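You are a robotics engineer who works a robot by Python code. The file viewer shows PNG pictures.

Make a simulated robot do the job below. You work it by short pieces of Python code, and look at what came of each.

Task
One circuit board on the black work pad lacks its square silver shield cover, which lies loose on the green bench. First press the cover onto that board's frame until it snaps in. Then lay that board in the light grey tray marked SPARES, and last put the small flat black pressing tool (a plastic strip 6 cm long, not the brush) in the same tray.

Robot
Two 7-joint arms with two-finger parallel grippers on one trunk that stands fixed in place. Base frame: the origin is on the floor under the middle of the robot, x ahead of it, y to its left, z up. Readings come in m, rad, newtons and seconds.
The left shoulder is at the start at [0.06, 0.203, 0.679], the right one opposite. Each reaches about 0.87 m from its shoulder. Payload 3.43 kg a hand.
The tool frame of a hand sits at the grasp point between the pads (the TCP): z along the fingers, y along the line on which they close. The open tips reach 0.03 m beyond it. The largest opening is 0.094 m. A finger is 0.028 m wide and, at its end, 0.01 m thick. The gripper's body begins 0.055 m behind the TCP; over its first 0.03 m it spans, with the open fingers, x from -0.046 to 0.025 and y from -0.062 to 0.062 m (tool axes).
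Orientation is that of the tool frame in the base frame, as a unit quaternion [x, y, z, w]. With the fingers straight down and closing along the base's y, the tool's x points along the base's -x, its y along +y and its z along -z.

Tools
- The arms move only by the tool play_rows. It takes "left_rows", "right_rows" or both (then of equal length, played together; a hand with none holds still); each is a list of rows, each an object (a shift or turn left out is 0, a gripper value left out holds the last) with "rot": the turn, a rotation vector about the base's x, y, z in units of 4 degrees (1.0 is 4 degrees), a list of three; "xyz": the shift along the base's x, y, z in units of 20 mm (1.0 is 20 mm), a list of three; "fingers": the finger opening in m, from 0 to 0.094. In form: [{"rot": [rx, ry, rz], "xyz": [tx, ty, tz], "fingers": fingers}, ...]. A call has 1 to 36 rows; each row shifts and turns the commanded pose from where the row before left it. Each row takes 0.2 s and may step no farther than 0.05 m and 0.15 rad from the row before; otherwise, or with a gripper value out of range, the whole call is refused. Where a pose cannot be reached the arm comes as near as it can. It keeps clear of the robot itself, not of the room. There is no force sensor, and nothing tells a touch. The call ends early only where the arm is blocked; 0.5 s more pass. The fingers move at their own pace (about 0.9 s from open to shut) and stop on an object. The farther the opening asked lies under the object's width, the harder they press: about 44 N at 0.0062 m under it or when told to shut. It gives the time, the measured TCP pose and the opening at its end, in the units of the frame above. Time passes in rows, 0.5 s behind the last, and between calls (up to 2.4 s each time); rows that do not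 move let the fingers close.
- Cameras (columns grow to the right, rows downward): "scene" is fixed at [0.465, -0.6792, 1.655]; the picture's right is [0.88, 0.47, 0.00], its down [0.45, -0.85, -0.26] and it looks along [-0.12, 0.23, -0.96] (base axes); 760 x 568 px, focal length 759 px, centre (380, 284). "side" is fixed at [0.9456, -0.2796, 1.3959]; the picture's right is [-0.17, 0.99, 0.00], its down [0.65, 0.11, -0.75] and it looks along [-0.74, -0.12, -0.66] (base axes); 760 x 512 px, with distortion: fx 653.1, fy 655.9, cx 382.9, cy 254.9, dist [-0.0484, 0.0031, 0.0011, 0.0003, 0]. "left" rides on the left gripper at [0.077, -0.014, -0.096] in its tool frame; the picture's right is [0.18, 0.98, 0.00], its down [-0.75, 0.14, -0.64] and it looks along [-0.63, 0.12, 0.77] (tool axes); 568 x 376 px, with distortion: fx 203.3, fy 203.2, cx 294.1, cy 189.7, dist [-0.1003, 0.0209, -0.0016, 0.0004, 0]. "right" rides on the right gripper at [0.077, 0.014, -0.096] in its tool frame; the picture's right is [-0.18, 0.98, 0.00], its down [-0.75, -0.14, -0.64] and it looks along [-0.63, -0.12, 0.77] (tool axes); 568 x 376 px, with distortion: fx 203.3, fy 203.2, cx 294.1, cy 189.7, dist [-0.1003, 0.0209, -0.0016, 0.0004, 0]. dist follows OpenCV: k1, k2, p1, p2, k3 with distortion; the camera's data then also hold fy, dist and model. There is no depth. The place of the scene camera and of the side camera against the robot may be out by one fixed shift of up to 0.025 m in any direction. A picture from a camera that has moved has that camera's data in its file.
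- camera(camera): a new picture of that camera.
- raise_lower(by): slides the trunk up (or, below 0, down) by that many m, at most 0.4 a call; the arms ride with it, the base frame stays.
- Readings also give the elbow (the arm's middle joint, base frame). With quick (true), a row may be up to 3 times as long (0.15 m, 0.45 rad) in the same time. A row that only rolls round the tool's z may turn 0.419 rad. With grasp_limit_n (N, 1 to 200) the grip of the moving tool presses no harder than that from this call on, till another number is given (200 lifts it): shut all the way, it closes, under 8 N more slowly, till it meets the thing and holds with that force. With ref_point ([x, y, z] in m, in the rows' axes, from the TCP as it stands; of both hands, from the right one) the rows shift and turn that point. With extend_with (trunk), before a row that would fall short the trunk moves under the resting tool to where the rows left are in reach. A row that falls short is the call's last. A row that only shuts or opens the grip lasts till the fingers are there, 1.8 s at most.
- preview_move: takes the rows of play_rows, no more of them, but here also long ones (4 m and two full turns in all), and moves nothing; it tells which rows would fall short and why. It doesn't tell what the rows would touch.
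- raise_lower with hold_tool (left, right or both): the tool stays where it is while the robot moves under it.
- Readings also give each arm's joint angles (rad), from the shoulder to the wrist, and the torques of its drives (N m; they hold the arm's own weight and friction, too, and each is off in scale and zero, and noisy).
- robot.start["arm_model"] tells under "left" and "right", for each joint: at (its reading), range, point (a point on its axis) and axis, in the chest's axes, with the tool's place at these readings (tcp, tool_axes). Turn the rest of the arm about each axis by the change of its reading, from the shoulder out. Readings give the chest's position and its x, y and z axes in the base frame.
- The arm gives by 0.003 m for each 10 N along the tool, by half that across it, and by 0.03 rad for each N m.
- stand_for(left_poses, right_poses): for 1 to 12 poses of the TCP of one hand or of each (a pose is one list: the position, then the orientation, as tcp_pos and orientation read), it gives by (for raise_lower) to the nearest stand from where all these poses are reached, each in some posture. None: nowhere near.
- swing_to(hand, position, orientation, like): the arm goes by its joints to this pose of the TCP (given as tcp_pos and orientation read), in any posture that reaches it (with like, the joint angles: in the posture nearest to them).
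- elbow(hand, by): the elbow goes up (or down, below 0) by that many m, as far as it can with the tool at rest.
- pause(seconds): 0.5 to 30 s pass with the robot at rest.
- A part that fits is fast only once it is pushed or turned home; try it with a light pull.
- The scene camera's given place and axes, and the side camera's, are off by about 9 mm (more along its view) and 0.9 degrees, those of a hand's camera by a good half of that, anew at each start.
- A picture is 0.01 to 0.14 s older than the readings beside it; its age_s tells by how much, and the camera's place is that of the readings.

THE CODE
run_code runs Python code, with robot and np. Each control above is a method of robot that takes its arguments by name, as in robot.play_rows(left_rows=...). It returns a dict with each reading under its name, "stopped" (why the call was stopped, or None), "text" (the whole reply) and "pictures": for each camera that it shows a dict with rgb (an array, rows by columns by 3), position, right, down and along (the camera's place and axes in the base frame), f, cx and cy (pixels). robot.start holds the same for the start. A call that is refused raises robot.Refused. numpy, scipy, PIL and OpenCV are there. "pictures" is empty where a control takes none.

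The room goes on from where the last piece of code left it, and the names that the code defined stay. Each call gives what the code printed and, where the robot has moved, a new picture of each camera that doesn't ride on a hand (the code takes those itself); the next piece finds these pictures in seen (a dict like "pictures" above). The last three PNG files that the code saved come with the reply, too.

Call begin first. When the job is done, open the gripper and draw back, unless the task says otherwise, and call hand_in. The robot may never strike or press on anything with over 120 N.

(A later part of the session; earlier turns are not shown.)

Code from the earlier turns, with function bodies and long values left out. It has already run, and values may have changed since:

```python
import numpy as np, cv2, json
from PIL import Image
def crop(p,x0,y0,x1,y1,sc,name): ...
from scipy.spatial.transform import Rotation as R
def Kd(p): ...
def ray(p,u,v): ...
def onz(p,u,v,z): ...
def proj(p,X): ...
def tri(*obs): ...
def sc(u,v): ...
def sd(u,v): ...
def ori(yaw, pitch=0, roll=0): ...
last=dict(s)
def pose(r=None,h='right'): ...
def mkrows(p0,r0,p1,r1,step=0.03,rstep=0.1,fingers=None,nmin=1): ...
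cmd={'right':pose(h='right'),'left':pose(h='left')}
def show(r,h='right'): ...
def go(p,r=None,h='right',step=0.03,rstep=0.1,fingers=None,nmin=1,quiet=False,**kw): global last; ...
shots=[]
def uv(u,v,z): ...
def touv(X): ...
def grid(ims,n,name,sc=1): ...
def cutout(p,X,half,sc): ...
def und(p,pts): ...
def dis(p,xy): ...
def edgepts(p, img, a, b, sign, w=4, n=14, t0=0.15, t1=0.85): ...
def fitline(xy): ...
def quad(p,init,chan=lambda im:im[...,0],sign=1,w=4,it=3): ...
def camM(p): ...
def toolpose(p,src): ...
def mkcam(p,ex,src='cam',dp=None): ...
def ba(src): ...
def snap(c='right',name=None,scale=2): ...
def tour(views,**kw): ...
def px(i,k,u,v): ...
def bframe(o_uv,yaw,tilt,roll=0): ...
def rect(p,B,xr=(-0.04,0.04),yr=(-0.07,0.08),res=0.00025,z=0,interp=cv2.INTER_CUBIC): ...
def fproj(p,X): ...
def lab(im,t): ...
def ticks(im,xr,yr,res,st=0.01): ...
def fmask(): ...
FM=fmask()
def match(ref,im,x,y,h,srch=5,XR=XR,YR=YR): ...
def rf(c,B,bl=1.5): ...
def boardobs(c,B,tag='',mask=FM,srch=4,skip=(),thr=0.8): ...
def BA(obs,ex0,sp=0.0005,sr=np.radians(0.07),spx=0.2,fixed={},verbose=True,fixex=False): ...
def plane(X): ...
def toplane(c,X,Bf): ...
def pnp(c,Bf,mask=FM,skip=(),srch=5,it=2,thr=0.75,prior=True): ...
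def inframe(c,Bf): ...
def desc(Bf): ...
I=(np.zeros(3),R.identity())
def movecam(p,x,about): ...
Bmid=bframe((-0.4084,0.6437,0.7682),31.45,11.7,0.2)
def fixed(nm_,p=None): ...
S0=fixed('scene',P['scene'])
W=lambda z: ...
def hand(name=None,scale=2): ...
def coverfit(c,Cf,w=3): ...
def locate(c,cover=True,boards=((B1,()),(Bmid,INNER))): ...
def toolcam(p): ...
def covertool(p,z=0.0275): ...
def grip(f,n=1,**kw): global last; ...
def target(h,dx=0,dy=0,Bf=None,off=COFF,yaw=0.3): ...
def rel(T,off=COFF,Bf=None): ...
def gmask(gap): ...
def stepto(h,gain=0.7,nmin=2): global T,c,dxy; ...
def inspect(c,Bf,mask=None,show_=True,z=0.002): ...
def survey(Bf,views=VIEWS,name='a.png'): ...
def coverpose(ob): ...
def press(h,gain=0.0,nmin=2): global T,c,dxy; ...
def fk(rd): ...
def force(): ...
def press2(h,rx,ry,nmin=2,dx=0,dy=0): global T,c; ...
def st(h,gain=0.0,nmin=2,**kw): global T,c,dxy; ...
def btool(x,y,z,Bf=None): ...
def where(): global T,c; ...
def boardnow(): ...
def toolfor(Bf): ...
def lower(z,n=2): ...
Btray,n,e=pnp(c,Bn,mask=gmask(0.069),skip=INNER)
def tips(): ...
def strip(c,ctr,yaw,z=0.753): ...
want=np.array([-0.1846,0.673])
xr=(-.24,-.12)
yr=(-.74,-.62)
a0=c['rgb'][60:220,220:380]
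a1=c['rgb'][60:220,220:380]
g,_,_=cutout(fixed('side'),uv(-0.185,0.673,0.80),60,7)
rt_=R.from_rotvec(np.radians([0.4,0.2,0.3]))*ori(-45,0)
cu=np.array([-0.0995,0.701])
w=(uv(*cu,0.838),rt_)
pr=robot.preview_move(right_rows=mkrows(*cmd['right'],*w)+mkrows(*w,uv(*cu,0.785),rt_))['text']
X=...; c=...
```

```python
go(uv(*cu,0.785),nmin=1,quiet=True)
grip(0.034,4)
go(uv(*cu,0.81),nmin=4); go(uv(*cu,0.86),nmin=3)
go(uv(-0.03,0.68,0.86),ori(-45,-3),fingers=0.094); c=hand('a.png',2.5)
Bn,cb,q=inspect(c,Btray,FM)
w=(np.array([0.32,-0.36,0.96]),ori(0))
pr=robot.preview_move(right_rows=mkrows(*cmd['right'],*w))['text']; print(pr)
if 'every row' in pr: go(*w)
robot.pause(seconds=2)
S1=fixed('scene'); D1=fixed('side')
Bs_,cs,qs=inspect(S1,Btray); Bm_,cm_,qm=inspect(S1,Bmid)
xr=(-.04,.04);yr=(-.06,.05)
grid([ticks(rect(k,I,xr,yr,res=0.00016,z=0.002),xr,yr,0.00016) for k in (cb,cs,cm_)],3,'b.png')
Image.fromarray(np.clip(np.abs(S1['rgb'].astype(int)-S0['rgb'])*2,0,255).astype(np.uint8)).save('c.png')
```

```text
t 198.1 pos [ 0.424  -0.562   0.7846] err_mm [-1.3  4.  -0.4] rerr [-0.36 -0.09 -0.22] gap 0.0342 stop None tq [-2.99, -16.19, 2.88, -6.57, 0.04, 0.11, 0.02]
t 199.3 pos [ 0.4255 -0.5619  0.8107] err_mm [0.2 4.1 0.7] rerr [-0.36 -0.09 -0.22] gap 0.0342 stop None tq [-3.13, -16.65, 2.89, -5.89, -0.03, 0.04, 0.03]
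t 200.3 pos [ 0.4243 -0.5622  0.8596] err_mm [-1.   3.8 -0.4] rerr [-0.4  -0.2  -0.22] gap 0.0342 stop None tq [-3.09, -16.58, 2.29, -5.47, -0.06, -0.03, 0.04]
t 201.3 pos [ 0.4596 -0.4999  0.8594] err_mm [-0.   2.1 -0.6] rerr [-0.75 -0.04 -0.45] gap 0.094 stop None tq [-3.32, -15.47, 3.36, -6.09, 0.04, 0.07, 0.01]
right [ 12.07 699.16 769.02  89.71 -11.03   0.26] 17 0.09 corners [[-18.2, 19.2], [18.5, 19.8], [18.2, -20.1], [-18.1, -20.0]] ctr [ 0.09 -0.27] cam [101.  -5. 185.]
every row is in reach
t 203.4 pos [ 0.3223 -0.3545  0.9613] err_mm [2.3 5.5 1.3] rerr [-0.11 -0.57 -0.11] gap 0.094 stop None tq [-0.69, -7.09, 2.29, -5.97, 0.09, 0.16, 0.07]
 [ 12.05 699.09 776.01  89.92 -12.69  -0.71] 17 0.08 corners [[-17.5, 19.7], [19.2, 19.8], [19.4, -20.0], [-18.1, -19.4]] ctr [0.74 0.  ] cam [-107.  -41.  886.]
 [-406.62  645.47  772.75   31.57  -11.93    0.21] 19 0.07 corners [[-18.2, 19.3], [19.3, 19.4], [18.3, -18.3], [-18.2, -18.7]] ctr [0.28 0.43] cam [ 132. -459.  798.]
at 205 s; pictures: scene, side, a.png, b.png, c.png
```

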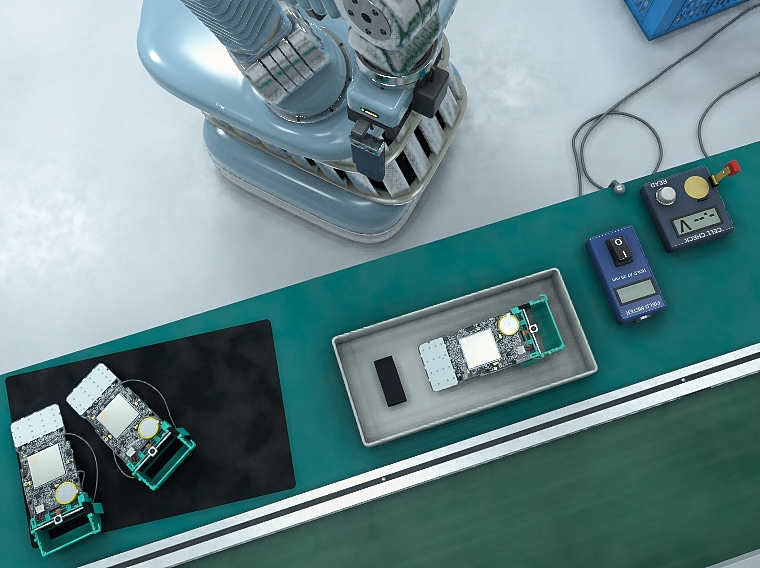

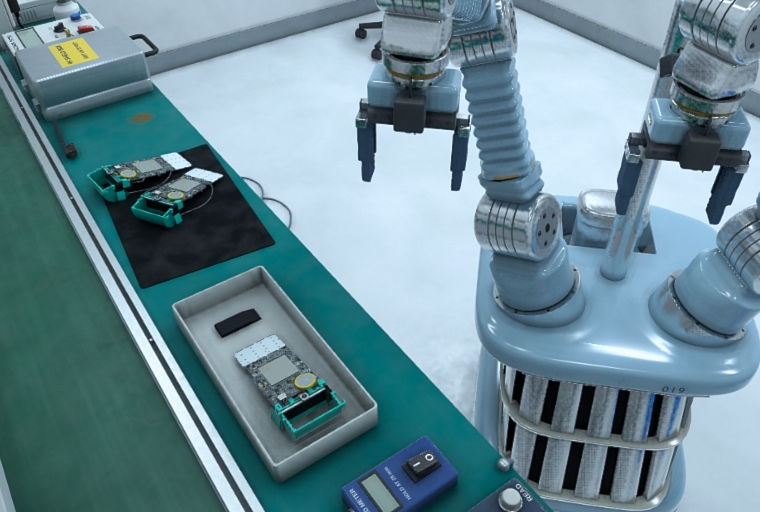

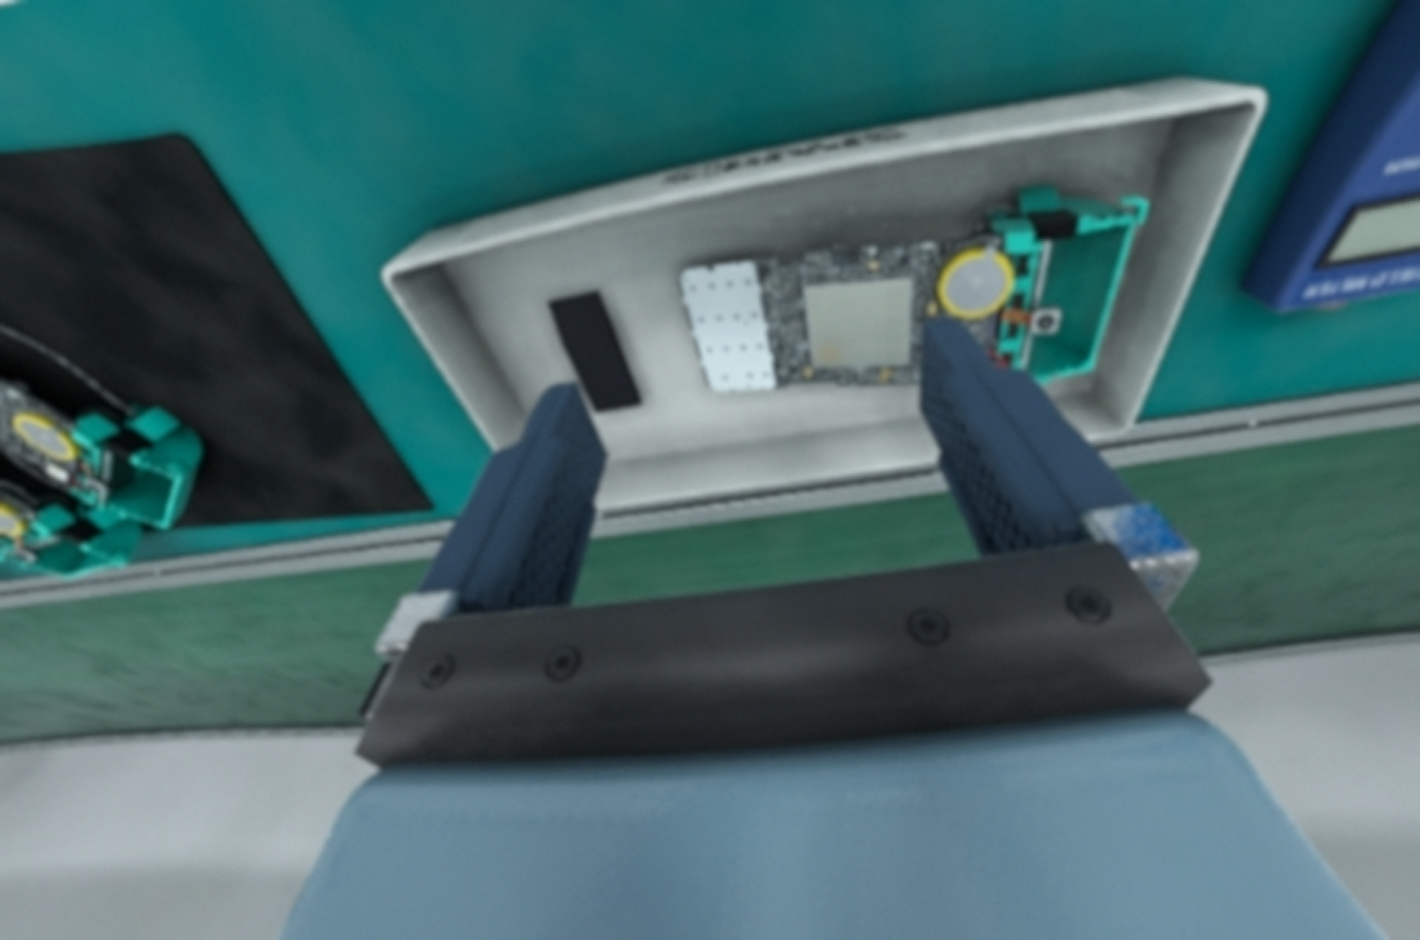

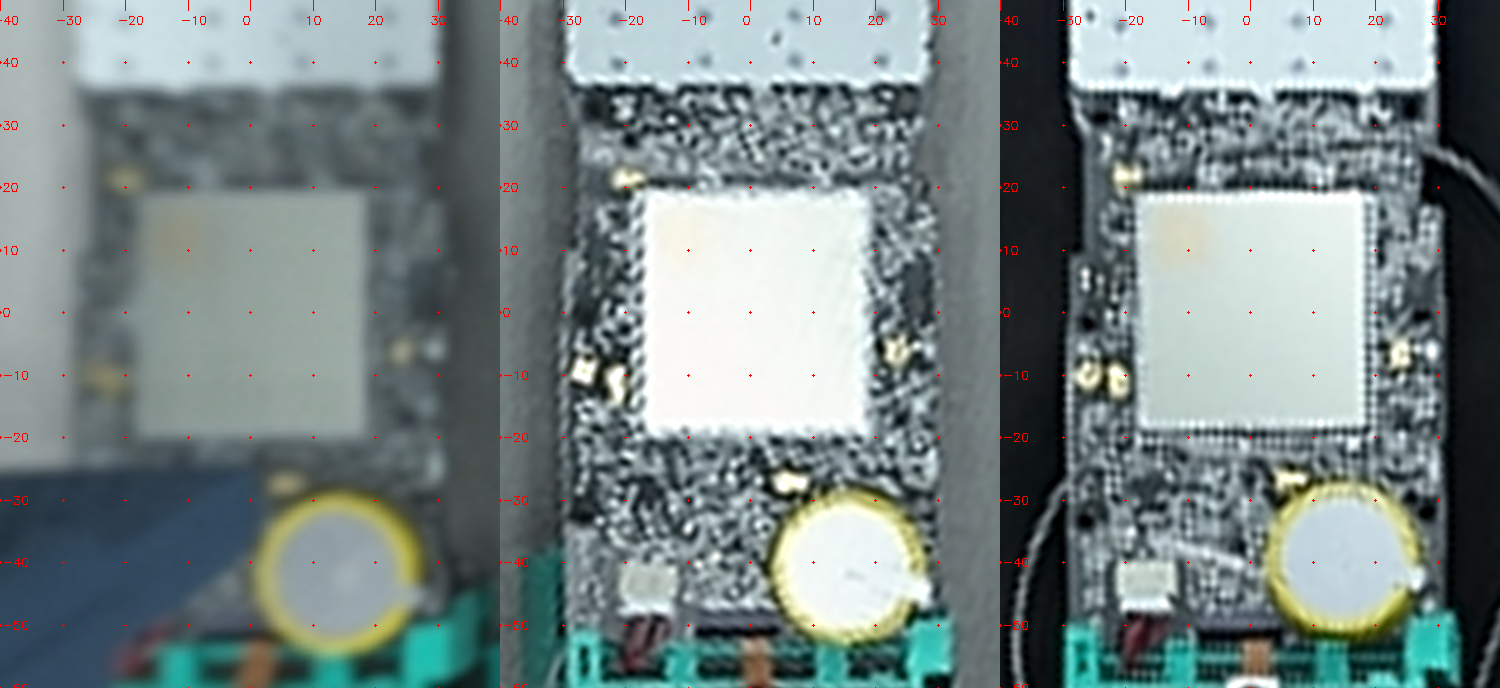

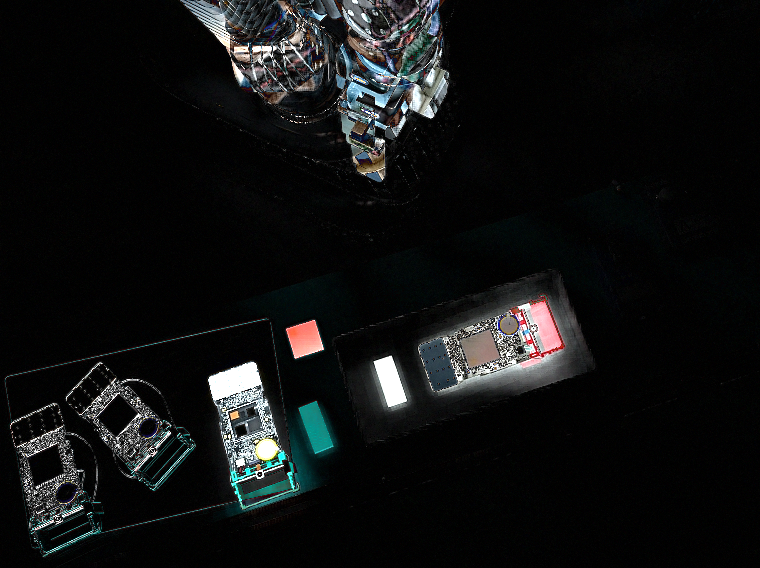

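Request:
hand_in()

```text
Handed in.
```

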